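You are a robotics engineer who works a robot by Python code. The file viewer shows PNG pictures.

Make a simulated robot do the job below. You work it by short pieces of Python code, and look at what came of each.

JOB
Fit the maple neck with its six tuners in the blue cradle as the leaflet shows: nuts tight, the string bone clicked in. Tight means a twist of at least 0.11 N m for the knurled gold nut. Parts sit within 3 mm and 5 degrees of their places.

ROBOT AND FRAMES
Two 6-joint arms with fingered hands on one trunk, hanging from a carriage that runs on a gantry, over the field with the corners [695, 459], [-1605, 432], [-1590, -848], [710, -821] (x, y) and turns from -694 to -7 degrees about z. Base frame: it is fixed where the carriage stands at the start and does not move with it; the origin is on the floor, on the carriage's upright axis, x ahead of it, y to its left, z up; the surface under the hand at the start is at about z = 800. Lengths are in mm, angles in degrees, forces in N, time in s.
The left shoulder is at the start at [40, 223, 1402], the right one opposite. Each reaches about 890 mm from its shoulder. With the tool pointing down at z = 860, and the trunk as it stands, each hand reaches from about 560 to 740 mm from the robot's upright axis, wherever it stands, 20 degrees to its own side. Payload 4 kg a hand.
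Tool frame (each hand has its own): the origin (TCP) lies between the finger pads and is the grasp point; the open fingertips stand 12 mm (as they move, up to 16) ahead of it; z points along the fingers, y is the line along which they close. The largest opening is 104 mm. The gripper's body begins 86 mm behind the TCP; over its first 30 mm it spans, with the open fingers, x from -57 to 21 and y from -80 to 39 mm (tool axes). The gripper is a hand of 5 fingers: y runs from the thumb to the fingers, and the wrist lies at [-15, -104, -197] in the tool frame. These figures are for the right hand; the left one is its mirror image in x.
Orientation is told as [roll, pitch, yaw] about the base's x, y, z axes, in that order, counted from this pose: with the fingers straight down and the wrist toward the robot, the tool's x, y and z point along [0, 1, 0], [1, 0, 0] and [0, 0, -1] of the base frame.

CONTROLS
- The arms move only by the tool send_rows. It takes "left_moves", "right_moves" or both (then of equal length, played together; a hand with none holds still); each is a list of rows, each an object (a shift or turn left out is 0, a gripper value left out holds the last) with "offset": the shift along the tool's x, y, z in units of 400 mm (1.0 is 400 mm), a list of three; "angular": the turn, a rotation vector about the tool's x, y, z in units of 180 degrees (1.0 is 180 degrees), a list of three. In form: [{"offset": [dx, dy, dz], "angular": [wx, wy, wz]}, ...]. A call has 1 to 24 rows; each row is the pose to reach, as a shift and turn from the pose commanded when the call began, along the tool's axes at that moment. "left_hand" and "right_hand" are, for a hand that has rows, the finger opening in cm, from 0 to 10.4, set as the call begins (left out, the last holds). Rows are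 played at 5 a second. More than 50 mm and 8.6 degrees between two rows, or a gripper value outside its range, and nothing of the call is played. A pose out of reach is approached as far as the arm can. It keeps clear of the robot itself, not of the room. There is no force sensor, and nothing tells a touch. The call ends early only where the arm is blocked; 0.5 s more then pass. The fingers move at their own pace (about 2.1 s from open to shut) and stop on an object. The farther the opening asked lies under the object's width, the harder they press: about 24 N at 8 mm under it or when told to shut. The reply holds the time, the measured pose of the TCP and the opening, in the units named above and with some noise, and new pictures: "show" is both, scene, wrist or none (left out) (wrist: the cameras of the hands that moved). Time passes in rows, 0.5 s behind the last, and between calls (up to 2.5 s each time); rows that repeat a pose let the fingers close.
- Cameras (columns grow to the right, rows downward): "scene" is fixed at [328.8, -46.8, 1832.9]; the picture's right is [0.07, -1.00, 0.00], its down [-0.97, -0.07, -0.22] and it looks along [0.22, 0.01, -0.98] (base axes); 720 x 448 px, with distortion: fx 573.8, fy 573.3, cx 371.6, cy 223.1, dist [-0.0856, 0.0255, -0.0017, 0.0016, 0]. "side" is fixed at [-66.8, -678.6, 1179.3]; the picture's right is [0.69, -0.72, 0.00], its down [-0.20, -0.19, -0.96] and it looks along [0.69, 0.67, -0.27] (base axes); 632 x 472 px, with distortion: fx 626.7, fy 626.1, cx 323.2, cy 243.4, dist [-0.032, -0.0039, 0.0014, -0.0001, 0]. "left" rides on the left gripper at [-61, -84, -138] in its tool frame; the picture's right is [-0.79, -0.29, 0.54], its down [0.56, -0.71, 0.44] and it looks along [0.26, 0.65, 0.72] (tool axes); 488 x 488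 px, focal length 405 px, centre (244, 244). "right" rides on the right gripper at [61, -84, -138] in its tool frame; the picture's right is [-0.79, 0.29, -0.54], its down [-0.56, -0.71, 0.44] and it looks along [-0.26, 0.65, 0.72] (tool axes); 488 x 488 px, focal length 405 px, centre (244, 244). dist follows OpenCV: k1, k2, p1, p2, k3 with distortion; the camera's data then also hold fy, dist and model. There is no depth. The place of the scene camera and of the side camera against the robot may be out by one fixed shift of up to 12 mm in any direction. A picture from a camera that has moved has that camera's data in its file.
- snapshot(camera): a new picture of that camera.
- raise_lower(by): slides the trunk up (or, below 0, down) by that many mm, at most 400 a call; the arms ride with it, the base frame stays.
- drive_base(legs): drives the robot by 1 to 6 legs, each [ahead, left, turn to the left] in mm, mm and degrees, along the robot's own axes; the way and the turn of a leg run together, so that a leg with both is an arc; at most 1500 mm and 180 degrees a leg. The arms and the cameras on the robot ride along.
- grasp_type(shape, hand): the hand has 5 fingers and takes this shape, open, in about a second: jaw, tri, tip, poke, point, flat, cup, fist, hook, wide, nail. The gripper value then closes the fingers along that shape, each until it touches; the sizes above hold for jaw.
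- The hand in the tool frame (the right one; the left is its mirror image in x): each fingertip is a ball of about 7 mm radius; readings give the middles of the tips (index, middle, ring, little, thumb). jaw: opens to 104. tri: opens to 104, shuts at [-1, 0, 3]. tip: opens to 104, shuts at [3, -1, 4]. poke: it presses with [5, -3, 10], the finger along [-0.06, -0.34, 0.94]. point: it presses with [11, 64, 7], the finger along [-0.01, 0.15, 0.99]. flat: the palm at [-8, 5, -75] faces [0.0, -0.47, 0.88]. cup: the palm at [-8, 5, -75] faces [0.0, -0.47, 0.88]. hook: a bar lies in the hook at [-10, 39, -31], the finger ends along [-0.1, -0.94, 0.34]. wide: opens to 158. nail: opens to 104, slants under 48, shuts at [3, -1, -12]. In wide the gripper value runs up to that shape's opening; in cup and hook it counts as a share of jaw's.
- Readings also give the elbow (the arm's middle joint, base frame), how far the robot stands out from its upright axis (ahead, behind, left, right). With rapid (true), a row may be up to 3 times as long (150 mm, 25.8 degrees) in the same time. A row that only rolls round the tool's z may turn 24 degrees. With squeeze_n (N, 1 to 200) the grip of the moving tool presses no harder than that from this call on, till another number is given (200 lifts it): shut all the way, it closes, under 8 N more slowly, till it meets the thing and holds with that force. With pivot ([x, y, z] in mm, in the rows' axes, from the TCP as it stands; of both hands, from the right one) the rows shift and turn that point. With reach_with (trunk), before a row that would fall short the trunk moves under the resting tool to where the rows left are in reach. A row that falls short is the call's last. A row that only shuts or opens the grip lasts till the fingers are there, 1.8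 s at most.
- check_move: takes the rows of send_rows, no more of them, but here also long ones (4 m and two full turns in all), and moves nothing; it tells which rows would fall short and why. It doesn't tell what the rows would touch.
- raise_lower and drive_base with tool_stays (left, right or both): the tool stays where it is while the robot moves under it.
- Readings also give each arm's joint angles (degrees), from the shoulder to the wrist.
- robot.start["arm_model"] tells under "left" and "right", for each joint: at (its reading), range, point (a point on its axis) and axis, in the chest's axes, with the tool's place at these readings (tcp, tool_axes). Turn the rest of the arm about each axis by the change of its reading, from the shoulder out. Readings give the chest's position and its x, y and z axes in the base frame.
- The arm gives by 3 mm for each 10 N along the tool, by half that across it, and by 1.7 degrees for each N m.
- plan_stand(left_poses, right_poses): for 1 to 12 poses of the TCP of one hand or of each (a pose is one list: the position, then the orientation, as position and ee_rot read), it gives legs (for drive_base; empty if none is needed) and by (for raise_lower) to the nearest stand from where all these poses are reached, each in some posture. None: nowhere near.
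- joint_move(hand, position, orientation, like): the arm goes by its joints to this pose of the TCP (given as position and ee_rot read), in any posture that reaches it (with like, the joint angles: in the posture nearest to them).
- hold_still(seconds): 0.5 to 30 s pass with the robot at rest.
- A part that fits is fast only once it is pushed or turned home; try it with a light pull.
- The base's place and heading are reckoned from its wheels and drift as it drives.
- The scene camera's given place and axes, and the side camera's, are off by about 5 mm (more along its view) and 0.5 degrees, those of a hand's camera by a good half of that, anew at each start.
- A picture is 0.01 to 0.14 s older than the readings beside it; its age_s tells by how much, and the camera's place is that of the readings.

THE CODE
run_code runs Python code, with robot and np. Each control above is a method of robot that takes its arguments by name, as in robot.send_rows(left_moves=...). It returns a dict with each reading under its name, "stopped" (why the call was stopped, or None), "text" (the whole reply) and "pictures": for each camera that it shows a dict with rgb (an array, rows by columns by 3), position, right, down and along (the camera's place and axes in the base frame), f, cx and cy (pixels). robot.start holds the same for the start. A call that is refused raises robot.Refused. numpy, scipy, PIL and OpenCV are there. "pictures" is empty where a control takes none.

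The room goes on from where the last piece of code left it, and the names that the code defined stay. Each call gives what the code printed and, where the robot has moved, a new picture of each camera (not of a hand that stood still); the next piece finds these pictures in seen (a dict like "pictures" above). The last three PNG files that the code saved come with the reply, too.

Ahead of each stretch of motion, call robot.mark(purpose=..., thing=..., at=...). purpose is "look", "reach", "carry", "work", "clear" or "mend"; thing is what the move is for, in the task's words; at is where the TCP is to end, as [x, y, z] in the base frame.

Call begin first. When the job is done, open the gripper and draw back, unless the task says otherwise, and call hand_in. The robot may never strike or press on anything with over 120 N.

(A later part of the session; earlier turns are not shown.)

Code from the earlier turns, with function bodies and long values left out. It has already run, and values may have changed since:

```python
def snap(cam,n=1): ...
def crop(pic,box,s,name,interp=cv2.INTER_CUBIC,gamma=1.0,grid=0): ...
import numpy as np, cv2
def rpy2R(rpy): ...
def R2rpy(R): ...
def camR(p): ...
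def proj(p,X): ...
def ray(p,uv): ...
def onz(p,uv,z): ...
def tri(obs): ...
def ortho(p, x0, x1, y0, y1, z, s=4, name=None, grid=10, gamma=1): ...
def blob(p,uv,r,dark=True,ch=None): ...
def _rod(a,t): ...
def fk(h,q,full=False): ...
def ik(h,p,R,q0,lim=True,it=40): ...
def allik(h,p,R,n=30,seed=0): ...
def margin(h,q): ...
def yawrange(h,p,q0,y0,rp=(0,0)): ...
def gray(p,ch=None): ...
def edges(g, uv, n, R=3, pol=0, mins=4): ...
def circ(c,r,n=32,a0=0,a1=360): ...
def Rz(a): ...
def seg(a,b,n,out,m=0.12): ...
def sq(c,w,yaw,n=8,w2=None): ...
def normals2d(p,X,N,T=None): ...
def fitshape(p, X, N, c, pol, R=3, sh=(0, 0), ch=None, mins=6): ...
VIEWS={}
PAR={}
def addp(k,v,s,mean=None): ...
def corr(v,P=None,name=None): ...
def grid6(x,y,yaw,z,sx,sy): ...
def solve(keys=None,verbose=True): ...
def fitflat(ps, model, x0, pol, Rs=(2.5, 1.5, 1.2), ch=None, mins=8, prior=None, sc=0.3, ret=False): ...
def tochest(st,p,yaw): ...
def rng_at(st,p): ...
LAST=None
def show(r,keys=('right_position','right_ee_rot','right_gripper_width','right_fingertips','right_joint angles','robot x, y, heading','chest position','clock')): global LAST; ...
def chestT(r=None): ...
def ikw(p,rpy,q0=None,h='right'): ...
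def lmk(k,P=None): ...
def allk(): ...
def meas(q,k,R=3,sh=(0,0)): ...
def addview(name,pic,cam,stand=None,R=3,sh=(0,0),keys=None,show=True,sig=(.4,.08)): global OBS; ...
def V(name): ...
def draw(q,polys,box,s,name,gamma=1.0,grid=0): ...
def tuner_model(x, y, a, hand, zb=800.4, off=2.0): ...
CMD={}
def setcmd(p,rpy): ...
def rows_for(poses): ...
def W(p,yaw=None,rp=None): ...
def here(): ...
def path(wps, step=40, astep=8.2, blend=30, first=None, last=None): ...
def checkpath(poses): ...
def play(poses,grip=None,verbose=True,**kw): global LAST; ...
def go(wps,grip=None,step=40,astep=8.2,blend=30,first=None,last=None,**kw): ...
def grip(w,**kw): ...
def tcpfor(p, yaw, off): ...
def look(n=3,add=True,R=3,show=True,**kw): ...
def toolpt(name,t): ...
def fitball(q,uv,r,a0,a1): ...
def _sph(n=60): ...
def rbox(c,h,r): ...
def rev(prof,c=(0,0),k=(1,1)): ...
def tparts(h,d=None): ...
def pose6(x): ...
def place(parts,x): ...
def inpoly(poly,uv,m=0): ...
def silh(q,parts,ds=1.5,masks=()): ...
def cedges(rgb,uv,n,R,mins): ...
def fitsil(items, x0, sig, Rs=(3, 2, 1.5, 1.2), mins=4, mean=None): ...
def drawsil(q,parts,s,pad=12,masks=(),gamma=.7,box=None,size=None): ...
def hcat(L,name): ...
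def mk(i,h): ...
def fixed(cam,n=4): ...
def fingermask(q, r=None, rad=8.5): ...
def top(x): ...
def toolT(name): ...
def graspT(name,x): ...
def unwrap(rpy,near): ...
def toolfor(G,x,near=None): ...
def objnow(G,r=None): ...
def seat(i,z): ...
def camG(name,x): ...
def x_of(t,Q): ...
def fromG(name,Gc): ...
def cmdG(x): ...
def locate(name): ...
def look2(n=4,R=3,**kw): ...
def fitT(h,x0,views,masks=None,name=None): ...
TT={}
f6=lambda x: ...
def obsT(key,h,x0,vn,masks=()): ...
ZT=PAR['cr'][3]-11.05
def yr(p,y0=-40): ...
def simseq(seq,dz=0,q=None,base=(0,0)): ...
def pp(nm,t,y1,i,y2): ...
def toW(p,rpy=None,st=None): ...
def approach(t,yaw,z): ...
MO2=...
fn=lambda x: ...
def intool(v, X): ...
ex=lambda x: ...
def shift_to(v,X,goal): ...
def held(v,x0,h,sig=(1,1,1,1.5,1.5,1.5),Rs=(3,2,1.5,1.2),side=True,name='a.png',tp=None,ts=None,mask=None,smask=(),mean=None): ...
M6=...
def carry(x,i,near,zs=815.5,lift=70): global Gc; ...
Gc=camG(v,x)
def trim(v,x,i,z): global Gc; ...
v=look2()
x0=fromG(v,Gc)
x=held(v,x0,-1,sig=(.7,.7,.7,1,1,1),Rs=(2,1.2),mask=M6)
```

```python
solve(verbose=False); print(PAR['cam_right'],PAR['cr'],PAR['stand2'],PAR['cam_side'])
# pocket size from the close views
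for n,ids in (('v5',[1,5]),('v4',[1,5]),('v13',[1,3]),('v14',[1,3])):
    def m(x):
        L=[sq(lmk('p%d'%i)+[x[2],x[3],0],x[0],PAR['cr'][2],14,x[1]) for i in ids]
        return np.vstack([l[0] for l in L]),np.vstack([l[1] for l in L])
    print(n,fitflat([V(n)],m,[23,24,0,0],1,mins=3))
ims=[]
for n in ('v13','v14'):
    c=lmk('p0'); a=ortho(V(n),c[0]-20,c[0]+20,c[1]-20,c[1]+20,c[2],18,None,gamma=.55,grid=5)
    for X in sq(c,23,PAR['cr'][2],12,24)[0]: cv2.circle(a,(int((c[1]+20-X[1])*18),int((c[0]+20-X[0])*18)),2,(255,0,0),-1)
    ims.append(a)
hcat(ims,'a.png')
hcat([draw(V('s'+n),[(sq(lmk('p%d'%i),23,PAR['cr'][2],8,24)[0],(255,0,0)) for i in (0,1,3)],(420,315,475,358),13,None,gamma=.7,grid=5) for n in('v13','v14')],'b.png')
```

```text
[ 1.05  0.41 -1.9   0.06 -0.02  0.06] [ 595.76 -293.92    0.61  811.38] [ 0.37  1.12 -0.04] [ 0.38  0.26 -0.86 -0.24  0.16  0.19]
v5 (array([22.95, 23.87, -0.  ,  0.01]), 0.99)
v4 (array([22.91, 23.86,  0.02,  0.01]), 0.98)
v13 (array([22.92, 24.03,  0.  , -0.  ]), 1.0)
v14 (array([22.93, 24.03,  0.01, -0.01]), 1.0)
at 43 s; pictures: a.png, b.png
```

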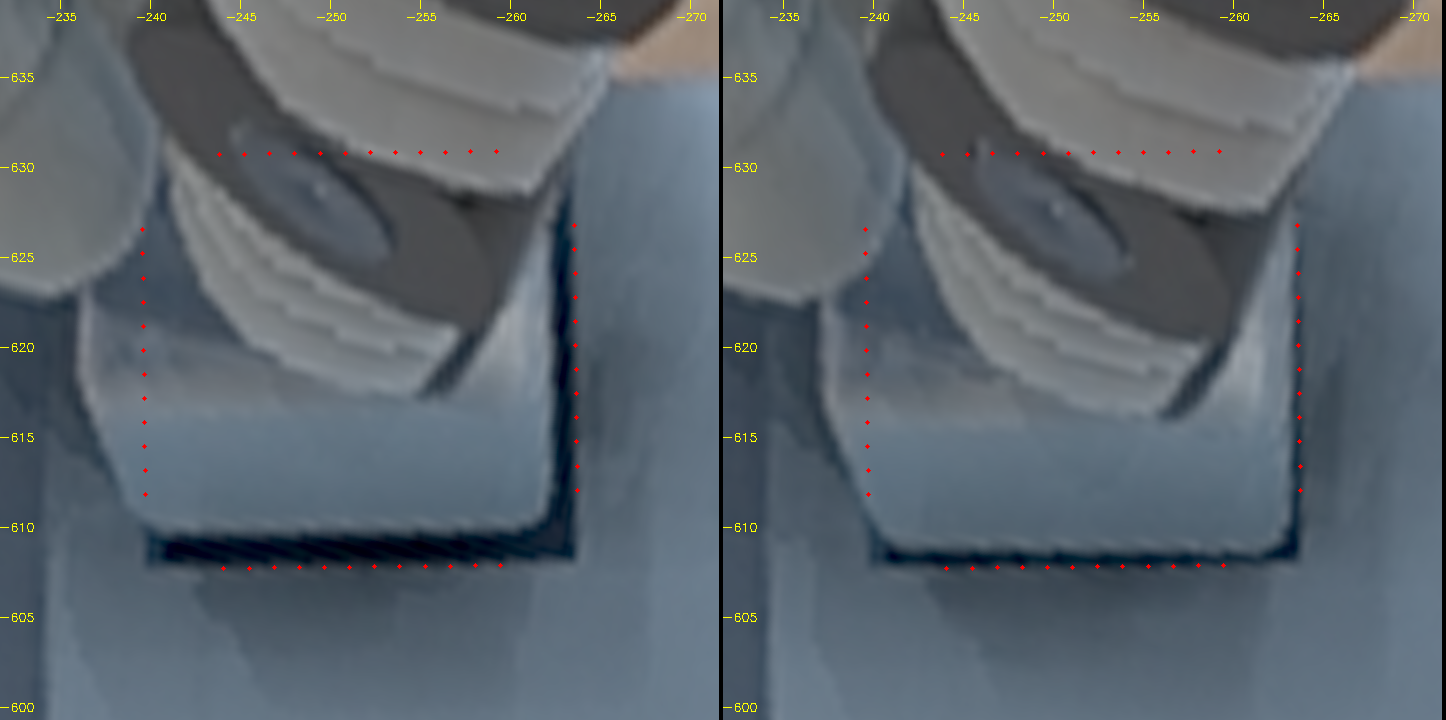

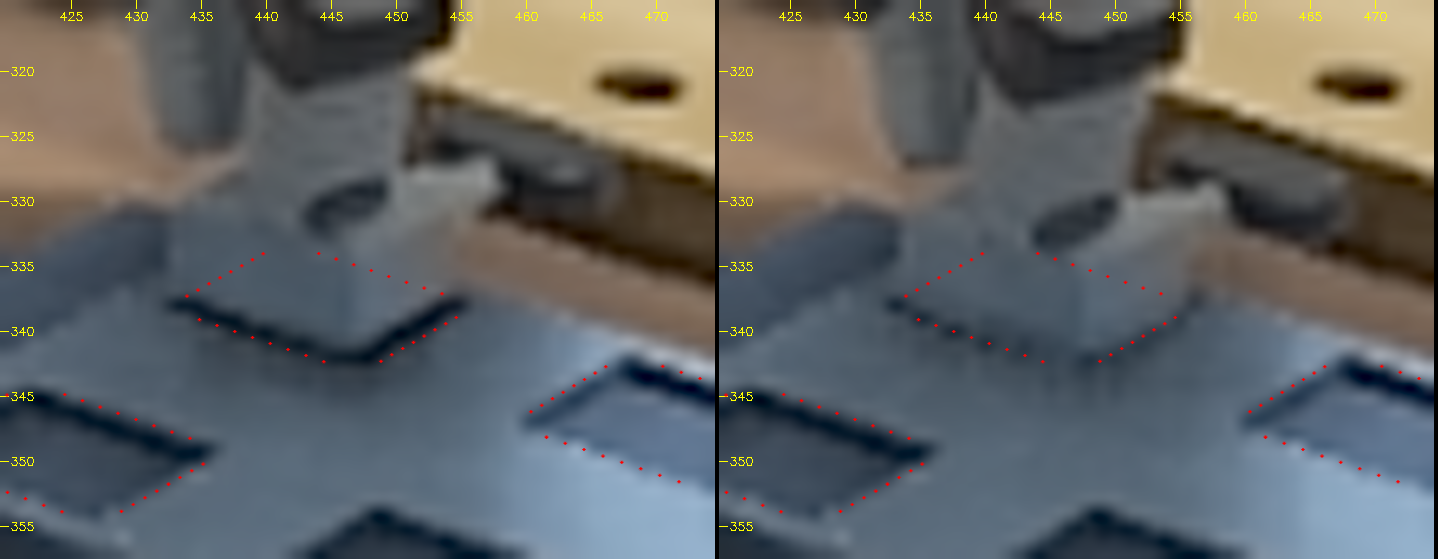

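```python
def about(w,c,dyaw):
    w=np.array(w,float); R=Rz(dyaw); p=R@(w[:3]-c)+c; return np.r_[p,w[3:5],w[5]+dyaw]
c=lmk('p0'); w=about(here(),c,1.3)+[0.15,0.4,0,0,0,0]
robot.mark(purpose='mend',thing='tuner',at=[float(u) for u in w[:3]])
r=play([here()+[0,0,4,0,0,0],w+[0,0,4.5,0,0,0],w+[0,0,2,0,0,0],w])
v=look2(); x0=fromG(v,Gc); print(x0)
x=held(v,x0,-1,sig=(.7,.7,.7,1,1,1),Rs=(2,1.2),mask=M6); print('target',seat(0,808.3))
```

```text
t44.3 rows4 cmd [ 616.57 -249.43  833.64   -1.88   -3.21   55.18] err [0.06 0.4  0.06] [-0.25 -0.33  0.19] w 0.8 tips [[6.1, 7.0, 2.6], [-9.9, 8.2, 4.0], [-0.2, -7.8, 3.0]] chest [165.4, 157.1, 1402.5] m 48.2
v15 ['p1', 'p3', 'h1', 'h2', 'h4', 'd6', 'd7', 'd8', 'w0'] res 0.39 [-0.72 -0.71  0.63 -0.05  0.05  0.05]
[ 619.48 -249.48  809.87   -0.05   -0.03    1.97]
held [ 619.25 -249.54  810.34    1.01    0.9     0.92] sd [0.31 0.11 0.4  0.87 0.66 0.57] (103, 0.43)
target [ 619.28 -249.15  808.3     0.      0.      0.61]
at 44 s; pictures: scene, side, a.png
```

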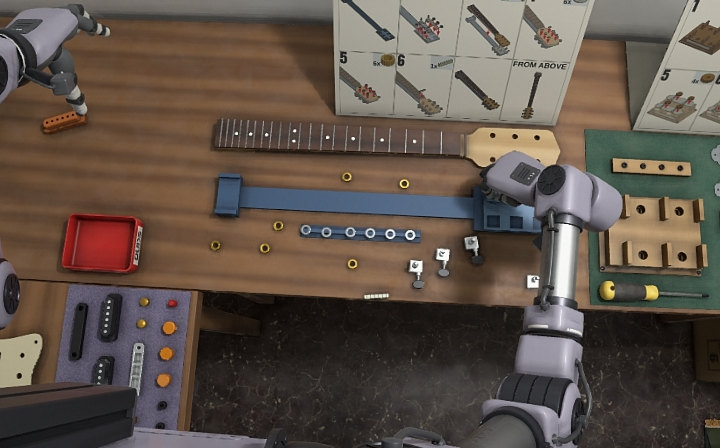

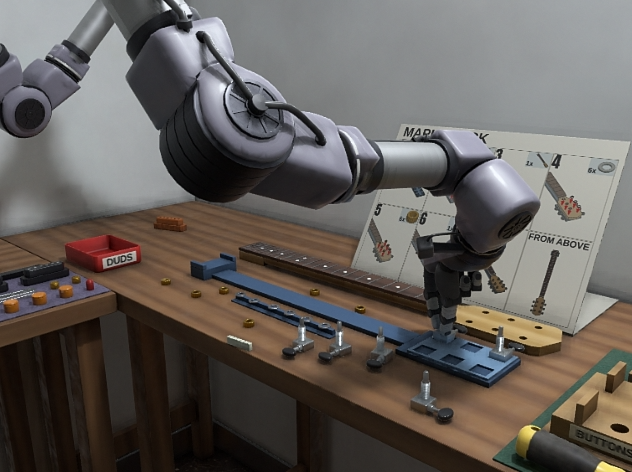

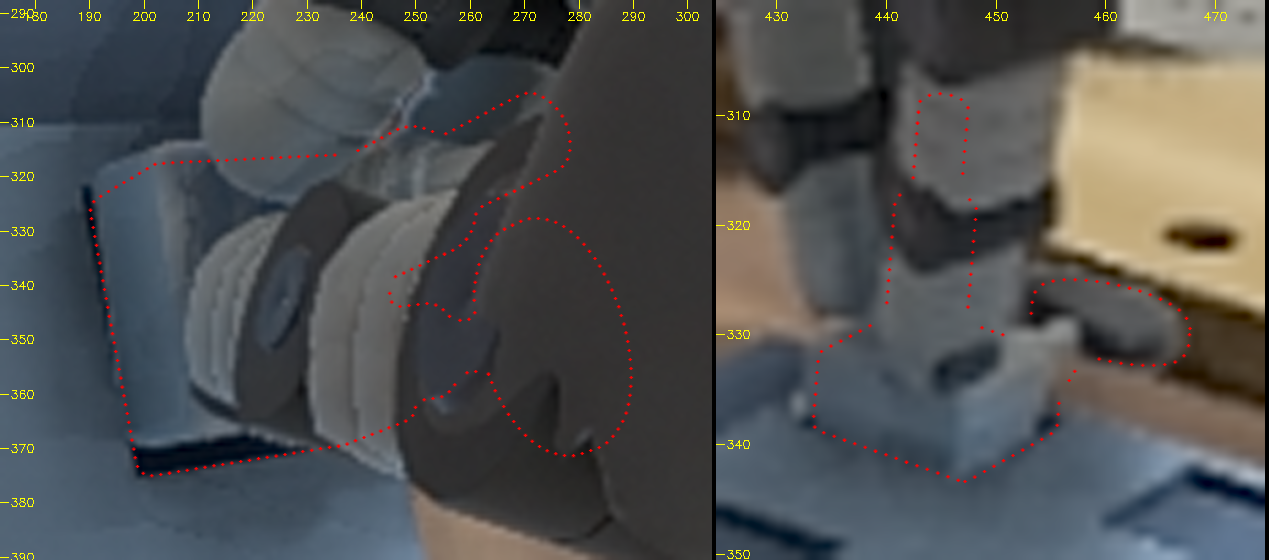

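```python
M6b=[[(208,305),(214,290),(238,258),(238,150),(488,100),(488,488),(250,488),(243,378),(222,368),(216,364),(206,357),(206,345),(211,333),(217,324),(211,317)]]
x=held(v,[619.3,-247.3,810.3,5,0,1.5],-1,sig=(1.5,1.5,1.5,5,4,3),Rs=(4,3,2,1.2),mask=M6b); print('target',seat(0,808.3))
c=lmk('p0'); a=ortho(V(v),c[0]-20,c[0]+20,c[1]-20,c[1]+20,c[2],18,'b.png',gamma=.55,grid=5)
print(LAST['text'])
```

```text
held [ 619.16 -247.25  811.53    8.49   -2.94    0.43] sd [0.31 0.12 0.41 1.06 0.69 0.61] (120, 0.67)
target [ 619.28 -249.15  808.3     0.      0.      0.61]
clock: 44.3
left_position: [677.7, 364.4, 1125.1]
left_ee_rot: [-0.3, 0.0, -0.2]
left_gripper_width: 103.6
left_shape: jaw
left_fingertips: [[-11.5, 58.2, 2.7], [10.1, 59.2, 4.2], [31.1, 59.2, 0.3], [55.0, 54.4, -18.2], [-0.5, -58.7, 2.3]]
left_joint angles: [23.1, 15.6, 0.0, 118.4, -163.9, 103.4, -172.5]
left_elbow: [359.4, 474.2, 1110.3]
right_position: [616.3, -250.1, 833.7]
right_ee_rot: [-2.3, -3.2, 55.4]
right_gripper_width: 0.8
right_shape: tri
right_fingertips: [[6.1, 7.0, 2.6], [-9.9, 8.2, 4.0], [-27.3, -5.5, -62.6], [-43.0, -7.8, -67.3], [-0.2, -7.8, 3.0]]
right_joint angles: [5.3, 32.6, 0.0, 77.6, 69.8, -66.4, -72.0]
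right_elbow: [264.7, -250.5, 1117.6]
right joints allow a turn about the tool's z of: [230.0, -100.0]
trunk travel left (down, up): [-575.0, 225.0]
robot x, y, heading: [164.3, 161.7, 0.3]
stands out: [589.0, 94.0, 376.0, 566.0]
chest position: [165.4, 157.1, 1402.5]
chest axes: [[1.0, 0.0042, 0.0002], [-0.0042, 1.0, -0.0003], [-0.0002, 0.0003, 1.0]]
at 44 s; pictures: a.png, b.png
```

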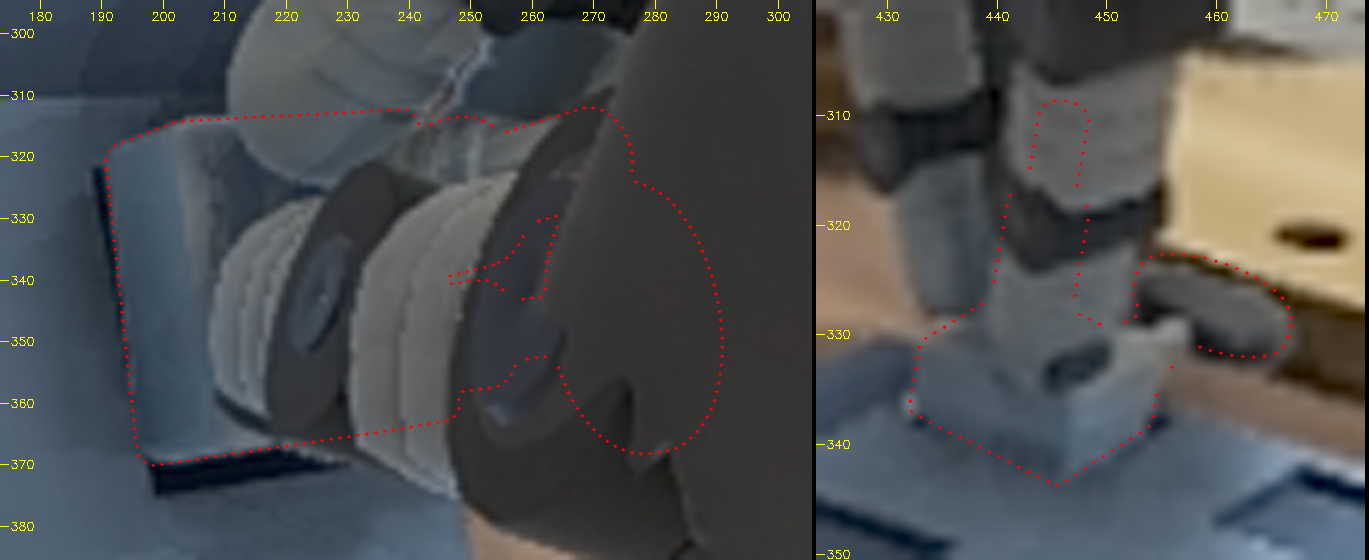

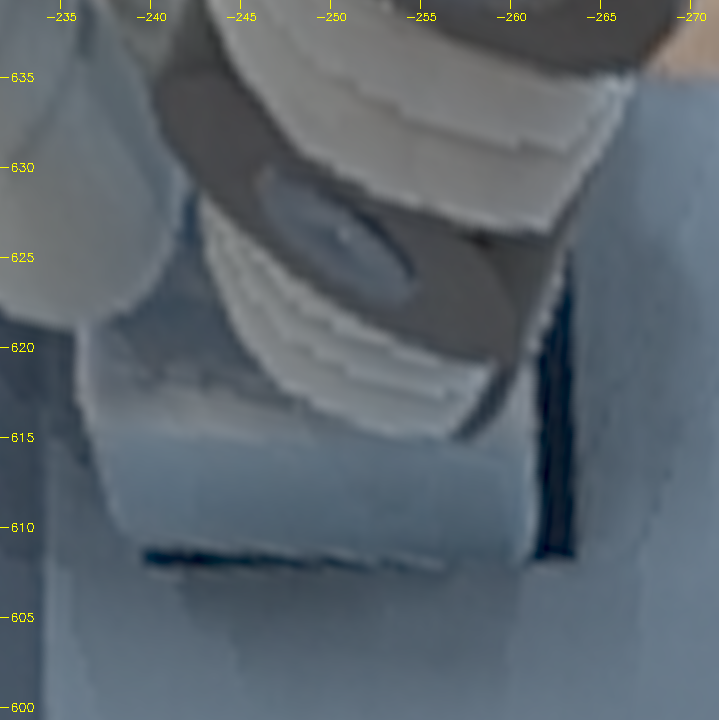

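```python
Gc=camG(v,x); Gm=cmdG(x); s=seat(0,808.3)
t1=np.array([s[0]-0.1,s[1]+0.6,x[2]+1.6,x[3],x[4],0.6])
t2=np.array([s[0]-0.1,s[1]+0.1,x[2]+0.8,x[3]*.6,x[4]*.5,0.6])
t3=np.array([s[0],s[1]-0.1,810.6,x[3]*.2,0,0.6])
t4=np.array([s[0],s[1],808.6,0,0,0.6])
r=play([toolfor(Gm,t) for t in (t1,t2,t3,t4)])
v=look2(); x0=fromG(v,Gc); print(x0)
x=held(v,x0,-1,sig=(1,1,1,2,2,1),Rs=(3,2,1.2),mask=M6b); print('target',seat(0,808.3))
c=lmk('p0'); a=ortho(V(v),c[0]-20,c[0]+20,c[1]-20,c[1]+20,c[2],14,'b.png',gamma=.55,grid=5)
```

```text
t45.6 rows4 cmd [ 617.83 -248.04  830.89   -4.32    5.44   55.31] err [-0.4  -0.29  4.41] [ 0.12 -0.06 -0.21] w 0.1 tips [[6.8, 5.0, 2.8], [-10.2, 6.3, 3.9], [-0.2, -10.4, 4.5]] chest [165.2, 157.1, 1402.5] m 45.3
v16 ['p1', 'p3', 'h1', 'h2', 'h4', 'd7', 'd8', 'w0'] res 0.32 [ 0.34 -0.35  0.41 -0.02  0.01  0.1 ]
[ 619.35 -248.79  812.04    0.33    0.24    0.41]
held [ 619.24 -248.99  811.76    2.87   -1.68    0.54] sd [0.24 0.19 0.35 0.95 0.61 0.52] (125, 0.65)
target [ 619.28 -249.15  808.3     0.      0.      0.61]
at 46 s; pictures: scene, right, side, a.png, b.png
```

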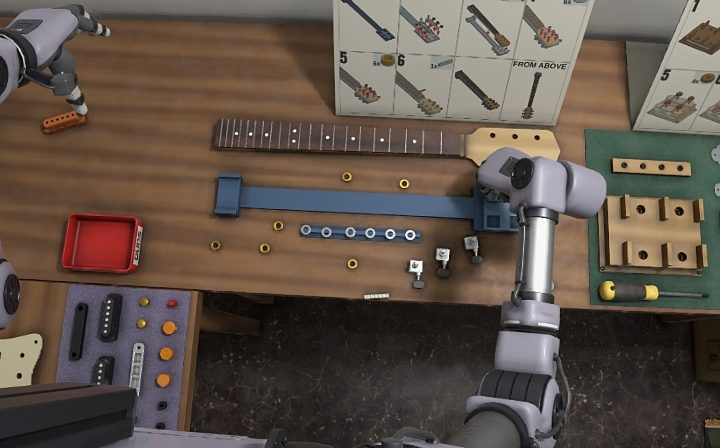

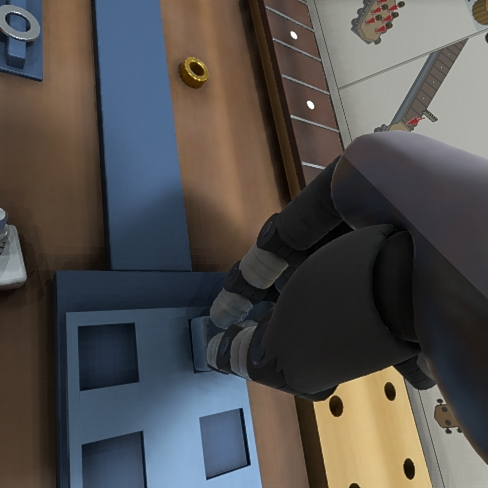

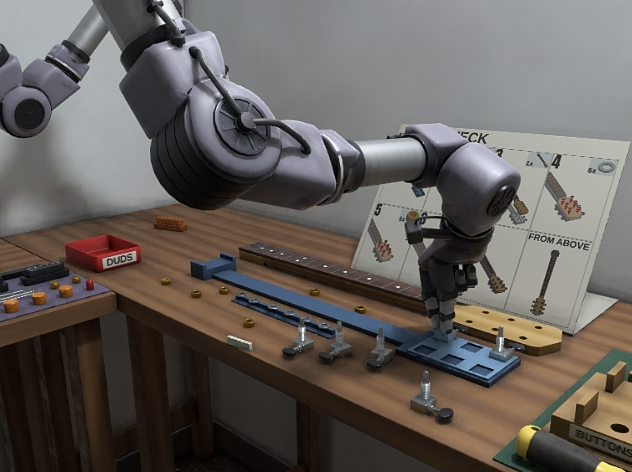

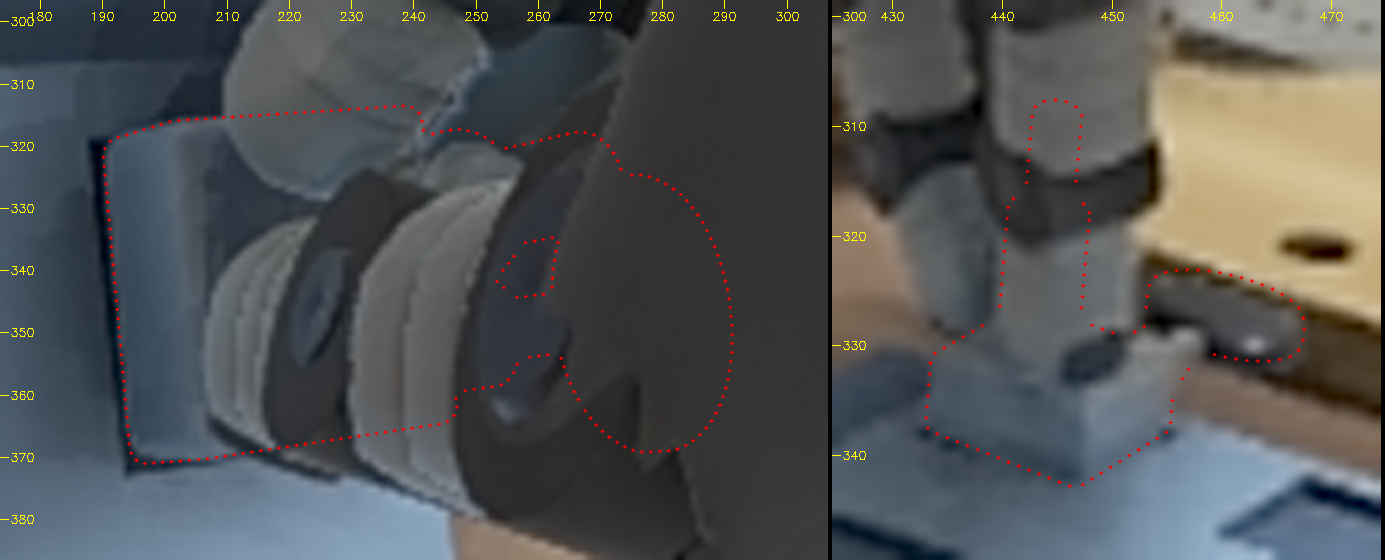

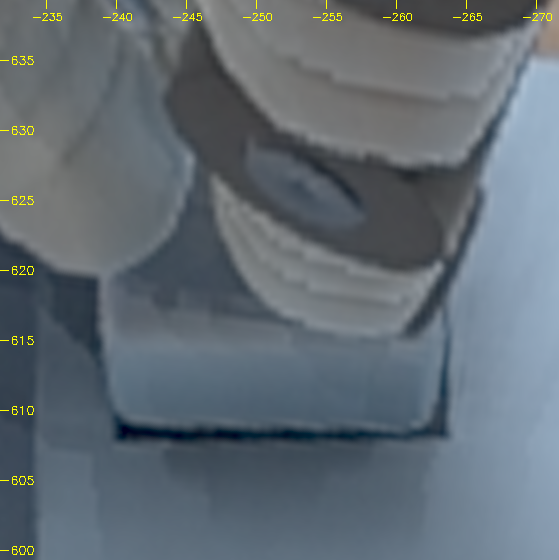

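```python
VIEWS[v]['rgb']=snap('right',16)['rgb']; VIEWS['s'+v]['rgb']=snap('side',16)['rgb']
def stretch(a,lo=1,hi=99):
    l,h=np.percentile(a,[lo,hi]); return np.ascontiguousarray((np.clip((a.astype(float)-l)/(h-l),0,1)*255).astype(np.uint8))
a=stretch(crop(V(v),(180,305,240,382),13,None,interp=cv2.INTER_LANCZOS4,gamma=.8,grid=5))
b=stretch(crop(V('s'+v),(427,316,473,349),20,None,interp=cv2.INTER_LANCZOS4,gamma=.6,grid=5),1,90)
hcat([a,b],'a.png')
print(V(v)['position']-lmk('p0'))
```

```text
[-100.89  -15.25  165.33]
at 46 s; pictures: a.png
```

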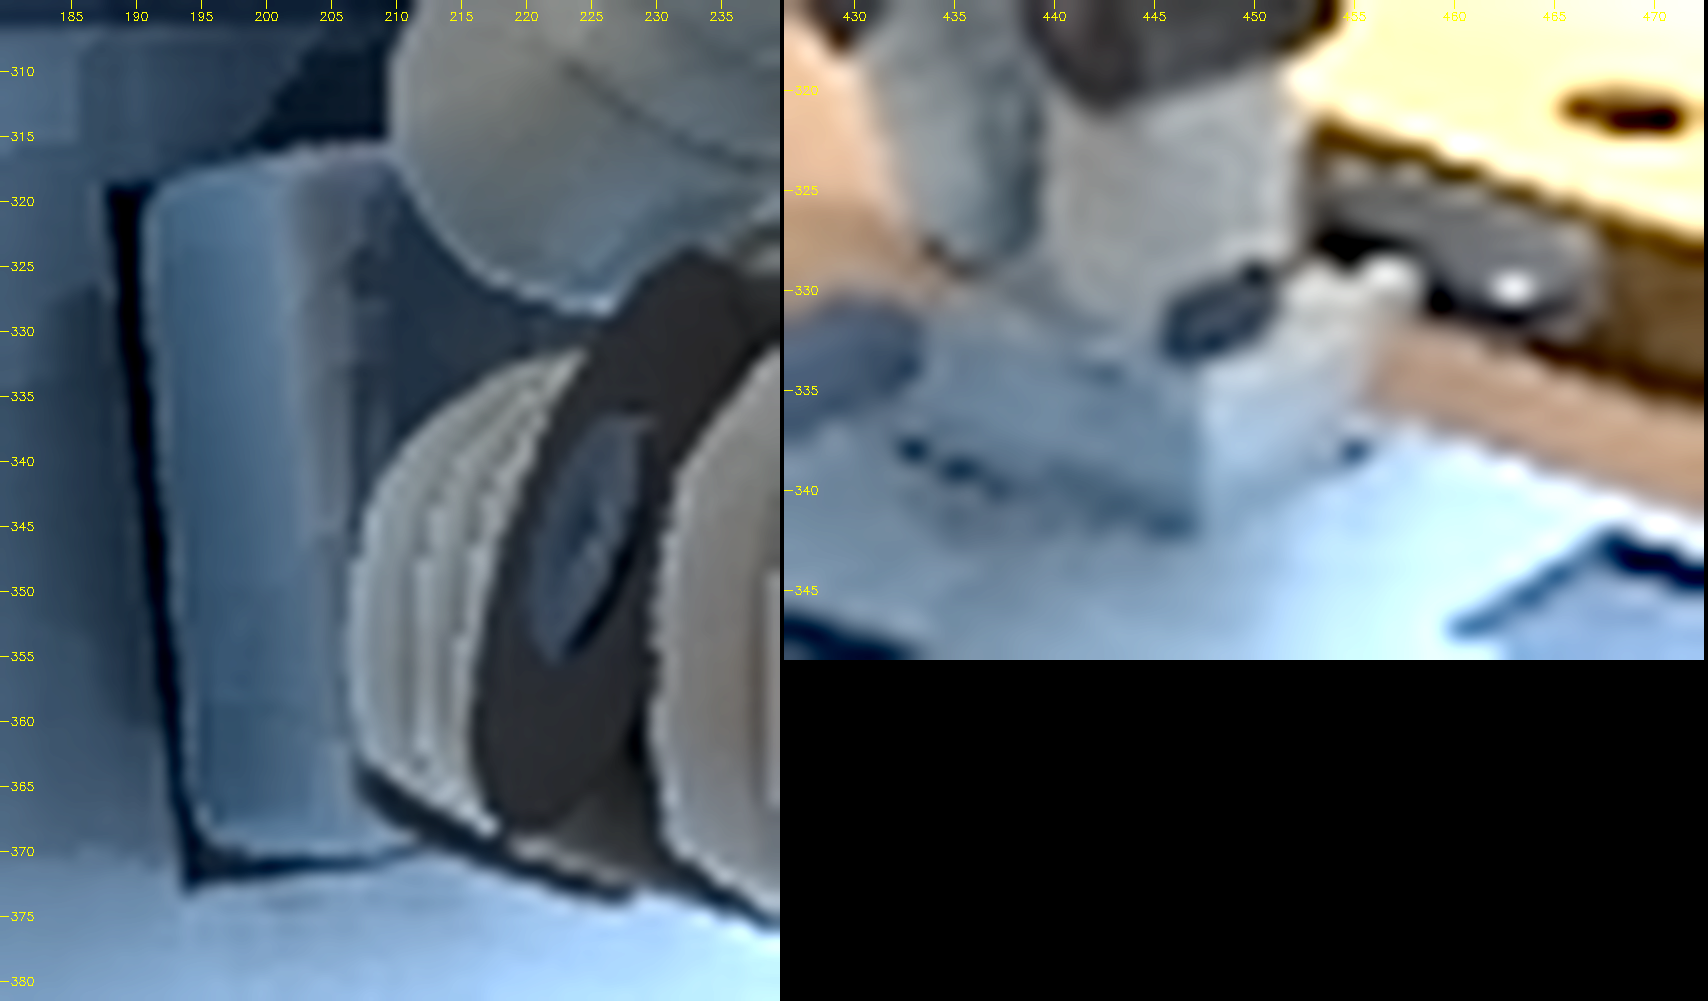

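```python
Gc=camG(v,x)
r=play([here()+[0,0,5.2,0,0,0],here()+[0,-0.7,5.2,0,0,0]])
v=look2(12); x0=fromG(v,Gc); print(x0)
x=held(v,x0,-1,sig=(1,1,1,2,2,1),Rs=(3,2,1.2),mask=M6b,name='b.png'); print('target',seat(0,808.3))
a=stretch(crop(V(v),(180,305,240,382),10,None,interp=cv2.INTER_LANCZOS4,gamma=.8,grid=5))
c=lmk('p0'); b=stretch(ortho(V(v),c[0]-16,c[0]+10,c[1]-16,c[1]+16,c[2],28,None,gamma=.7,grid=2))
hcat([a,b],'a.png')
```

```text
t46.2 rows2 cmd [ 617.83 -248.74  836.09   -4.32    5.44   55.31] err [0.1  0.61 0.11] [ 0.1   0.08 -0.02] w 0.1 tips [[5.7, 6.3, 3.9], [-10.1, 7.0, 3.8], [-0.6, -8.9, 2.8]] chest [165.3, 157.3, 1402.2] m 45.0
v17 ['p1', 'p3', 'h1', 'h2', 'h4', 'd7', 'd8', 'w0'] res 0.33 [ 0.02  0.04 -0.04 -0.03  0.09  0.03]
[ 618.66 -248.96  812.47    2.72   -1.63    0.59]
held [ 618.82 -249.33  812.62    2.16   -0.09    1.57] sd [0.22 0.2  0.32 1.01 0.63 0.54] (117, 0.69)
target [ 619.28 -249.15  808.3     0.      0.      0.61]
at 46 s; pictures: scene, side, b.png, a.png
```

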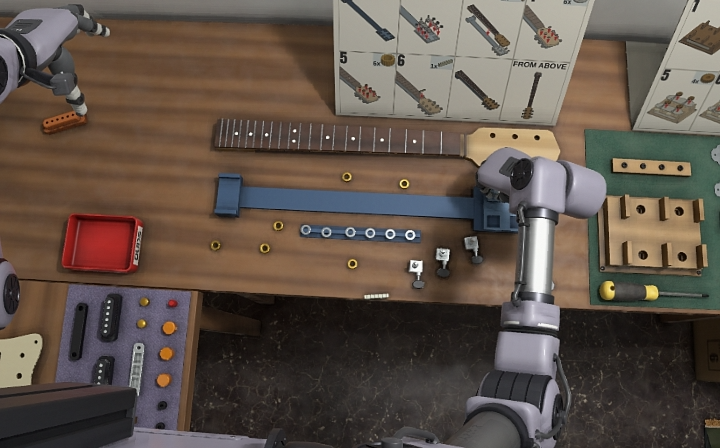

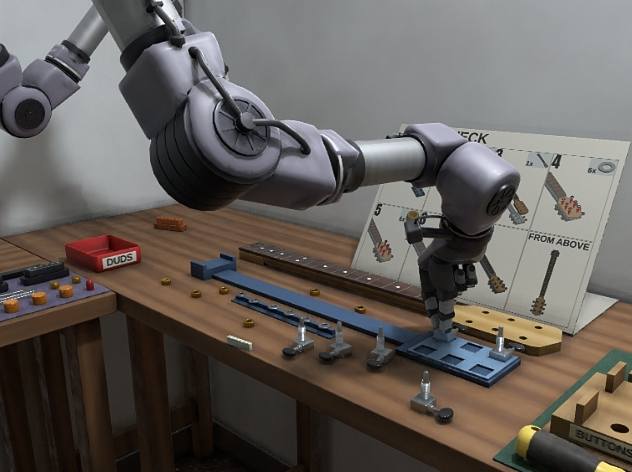

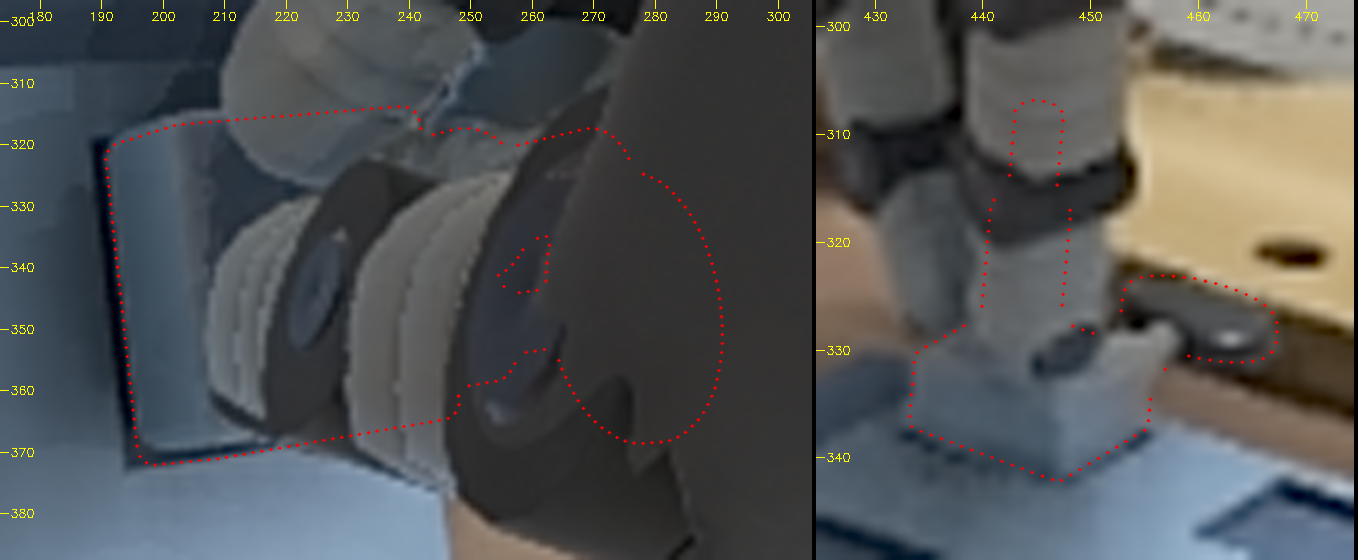

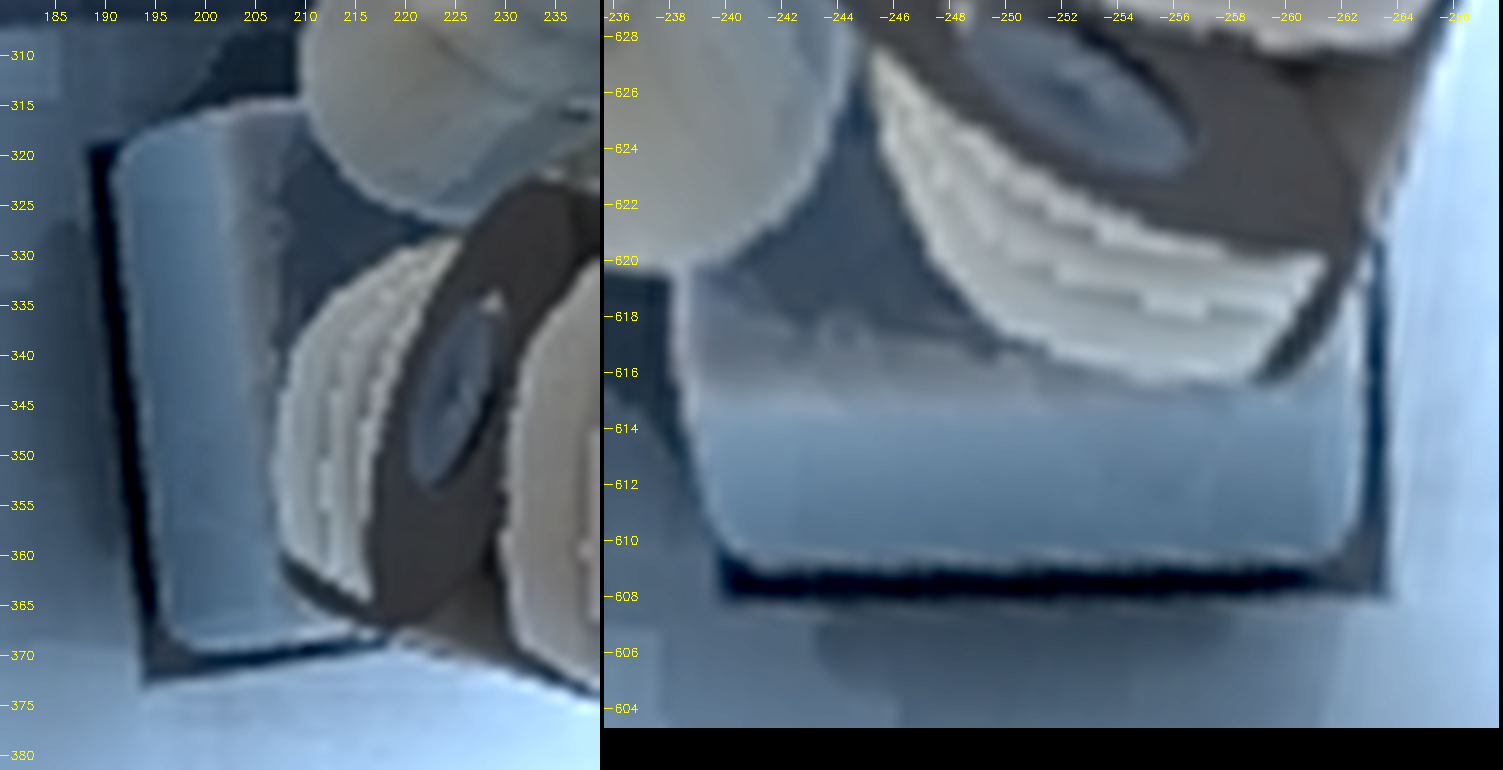

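```python
Gc=camG(v,x); h=here()+[0.3,-0.75,0,0,0,0]
r=play([h,h+[0,0,-2.2,0,0,0],h+[0,0,-4.6,0,0,0]])
v=look2(8); x0=fromG(v,Gc); print(x0)
def pockview(v,i,name='a.png',extra=None):
    c=lmk('p%d'%i); b=stretch(ortho(V(v),c[0]-17,c[0]+17,c[1]-17,c[1]+17,c[2],20,None,gamma=.7,grid=2))
    for X in sq(c,23,PAR['cr'][2],6,24)[0]: cv2.circle(b,(int((c[1]+17-X[1])*20),int((c[0]+17-X[0])*20)),1,(255,0,0),-1)
    qs=fixed('side',6); u=proj(qs,c+[0,0,10])[0].astype(int)
    s=crop(qs,(u[0]-26,u[1]-28,u[0]+26,u[1]+24),13,None,gamma=.65,grid=5)
    hcat([b,s],name); print('camera from pocket',V(v)['position']-c)
pockview(v,0)
```

```text
t47.3 rows3 cmd [ 618.13 -249.49  831.49   -4.32    5.44   55.31] err [0.7  1.06 1.21] [ 0.1   0.08 -0.12] w 0.1 tips [[5.9, 6.8, 3.8], [-10.1, 7.0, 3.8], [-0.6, -8.9, 2.8]] chest [165.2, 157.3, 1402.4] m 45.0
v18 ['p1', 'p3', 'h1', 'h2', 'h4', 'd7', 'd8', 'w0'] res 0.4 [-1.38  0.51  0.51  0.01  0.18 -0.03]
[ 618.95 -250.2   809.4     2.25   -0.1     1.54]
camera from pocket [-101.22  -15.9   162.93]
at 47 s; pictures: scene, right, side, a.png
```

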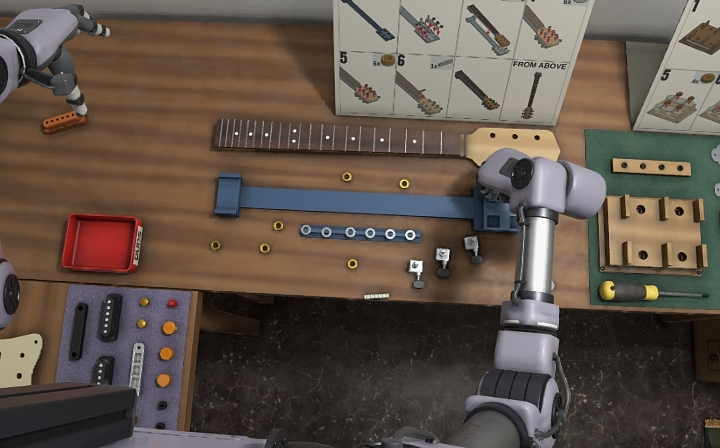

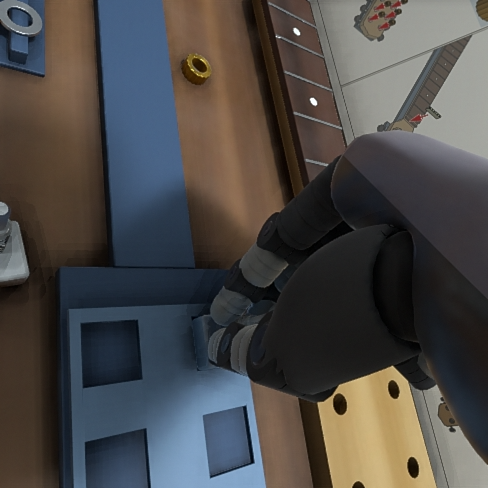

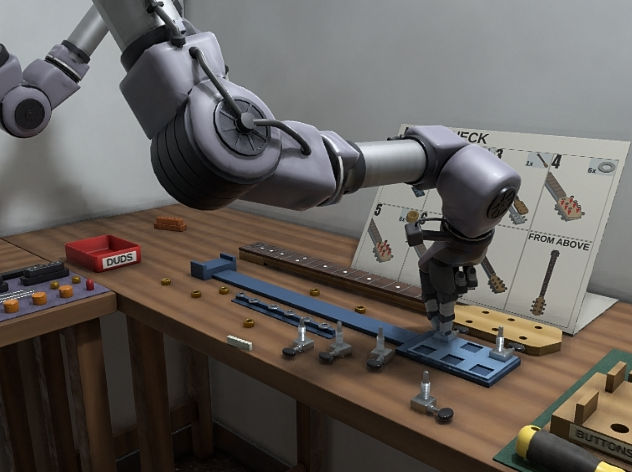

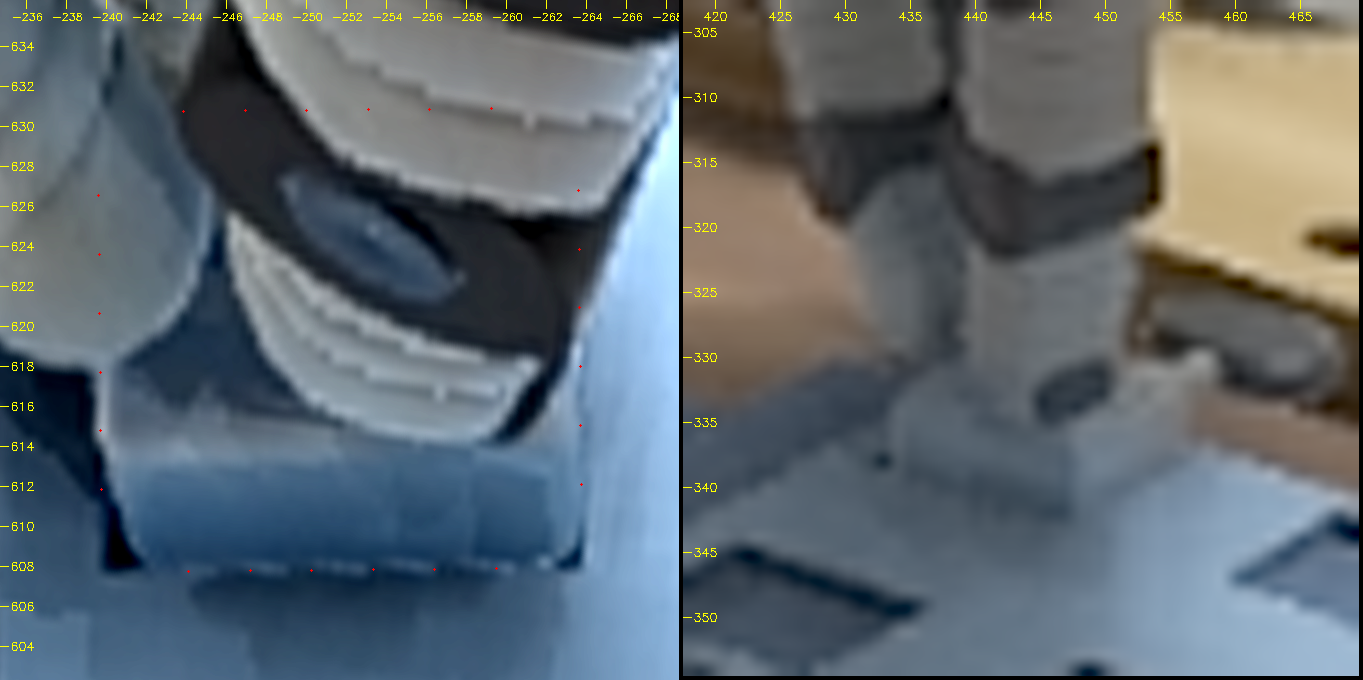

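```python
def release_to(t,yaw,thing='tuner',zh=862,lift=50):
    robot.mark(purpose='clear',thing=thing,at=[float(u) for u in CMD['p']+[0,0,lift]])
    grip(2.6,verbose=False)
    a=approach(t,yaw,zh)
    robot.mark(purpose='reach',thing=thing,at=[float(a[0]),float(a[1]),826.])
    return go([W(CMD['p']+[0,0,lift]),a+[0,0,CMD['p'][2]+lift-zh-6,0,0,0],a],blend=16,first=10,last=8)
def approach(t,yaw,z): return W(tcpfor([t[0],t[1],z],yaw,[-2.3,0.3,0]),yaw,(0,0))
TT['T5'][:2]=PAR['t5'][:2]
r=release_to(TT['T5'],-43)
v=look2()
def checkT(v,h,x0):
    q=V(v); fn=lambda x:place(tparts(h),[x[0],x[1],ZT,0,0,x[2]]); qs=fixed('side')
    x,sd,ql=fitsil([(q,fn,MO2)],x0,[2,2,3],Rs=(4,2,1.2)); print('tuner',x,ql,'was',x0)
    return x,[drawsil(q,fn(x),7,size=420),drawsil(qs,fn(x),7,size=420)],qs
def seated(qs,ids,size=420):
    out=[]
    for i in ids:
        h=-1 if i<3 else 1; out.append(drawsil(qs,place(tparts(h),seat(i,ZT+8.05)),7,size=size,pad=4))
    return out
ZT=PAR['cr'][3]-11.05
x,ims,qs=checkT(v,-1,TT['T5']); hcat(ims,'a.png'); hcat(seated(qs,[0,2],560),'b.png')
```

```text
t52.7 rows16 cmd [ 469.73 -322.19  862.      0.      0.    -43.  ] err [ 0.05  1.17 -1.2 ] [-0.14 -0.15 -0.2 ] w 26.5 tips [[6.8, 20.4, 3.3], [-10.7, 20.4, 4.2], [0.4, -20.5, 2.8]] chest [165.3, 157.3, 1402.4] m 33.3
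v19 ['p1', 'p4', 'p5', 'h4', 'h5'] res 0.07 [-0.08 -0.24  0.11 -0.02  0.04  0.05]
tuner [ 467.56 -325.05  -87.76] (110, 0.93) was [ 468.38 -324.08  -87.83]
at 53 s; pictures: scene, right, side, a.png, b.png
```

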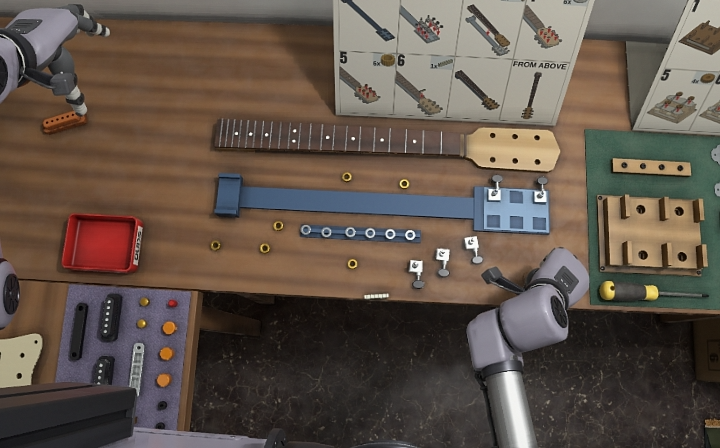

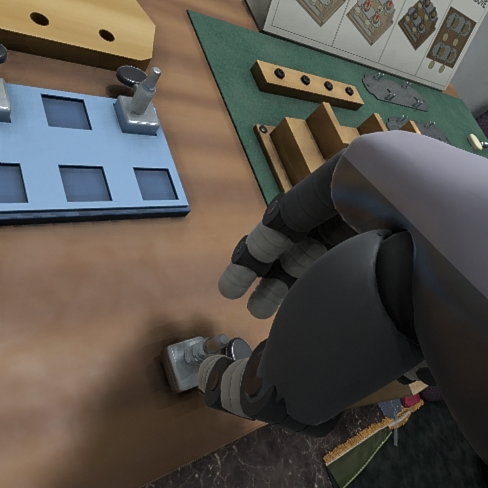

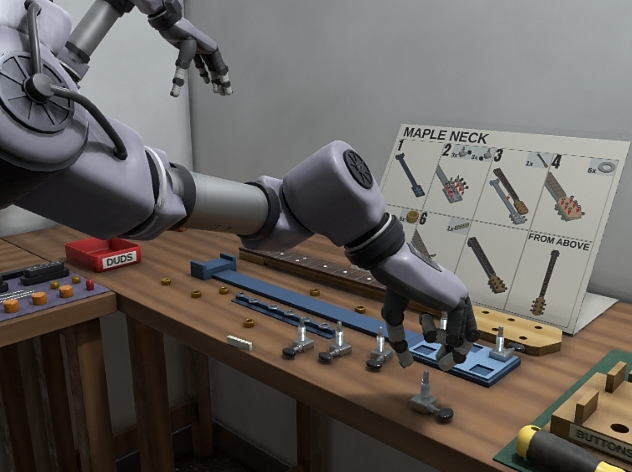

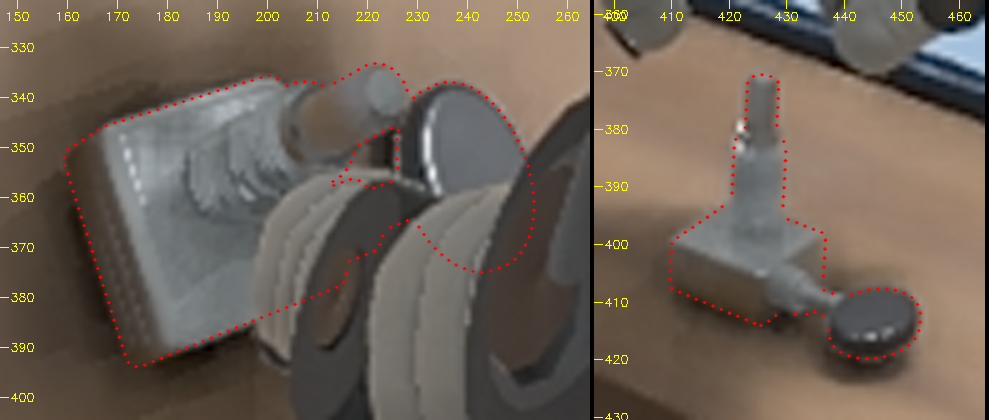

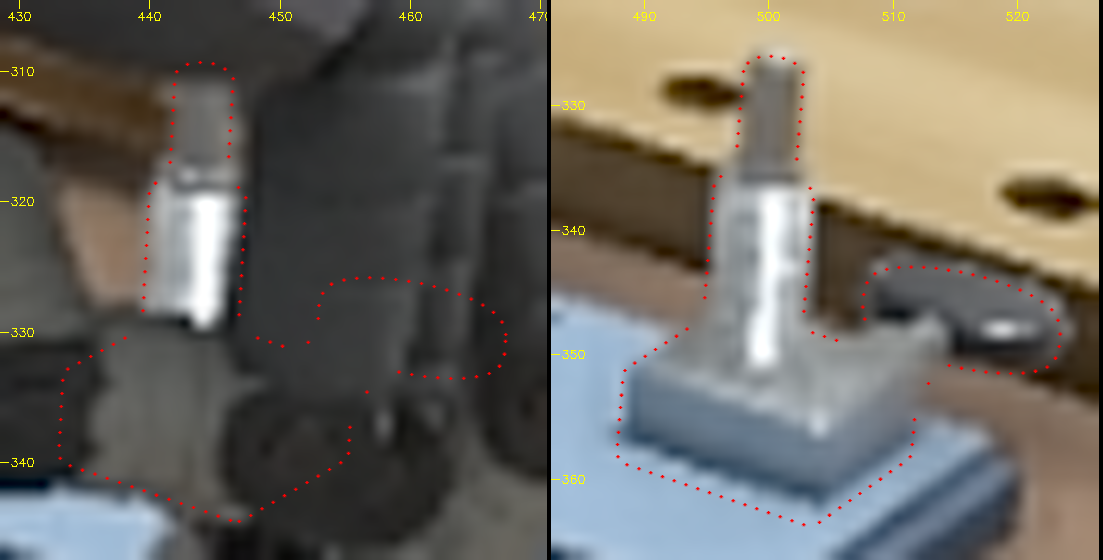

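```python
def pickT(v,x,h,goal=(-2.3,0.3),z=826.3,tol=0.9):
    X=[x[0],x[1],823]; d=shift_to(v,X,goal); w=here()+d; w[2]=z
    go([w],step=14,last=5)
    v=look2(); q=V(v); fn=lambda y:place(tparts(h),[y[0],y[1],ZT,0,0,y[2]])
    ex=None
    x2,sd,ql=fitsil([(q,fn,MO2)],x,[1,1,1],Rs=(3,2,1.2)); print('tuner',x2,ql)
    im=drawsil(q,fn(x2),7,size=420)
    d=shift_to(v,[x2[0],x2[1],823],goal)
    return v,x2,d,im
v,x,d,im=pickT(v,x,-1); hcat([im],'b.png')
if abs((rpy2R(CMD['rpy']).T@d[:3])[0])<0.9 and np.linalg.norm(d)<2:
    r=grip(0,squeeze_n=7); v=look2()
    x=held(v,[x[0],x[1],ZT+.5,0,0,x[2]-2],-1,sig=(2,2,1,3,3,4),Rs=(5,3,2,1.5,1.2),mask=M6b)
```

```text
in tool [-3.35  0.79 37.84] shift [-0.36 -1.1   0.  ]
t54.0 rows5 cmd [ 469.37 -323.29  826.3     0.      0.    -43.  ] err [-1.    0.87 -0.2 ] [-0.14 -0.   -0.2 ] w 26.5 tips [[6.8, 20.4, 3.3], [-10.7, 20.4, 4.2], [0.4, -20.5, 2.8]] chest [165.1, 157.5, 1402.4] m 34.4
v20 ['p1', 'p4', 'p5'] res 0.12 [-0.46 -1.19 -0.63 -0.08  0.1  -0.06]
tuner [ 467.42 -324.96  -88.17] (91, 0.78)
in tool [-1.13  0.76  2.47] shift [1.14 0.54 0.  ]
at 54 s; pictures: scene, right, side, b.png
```

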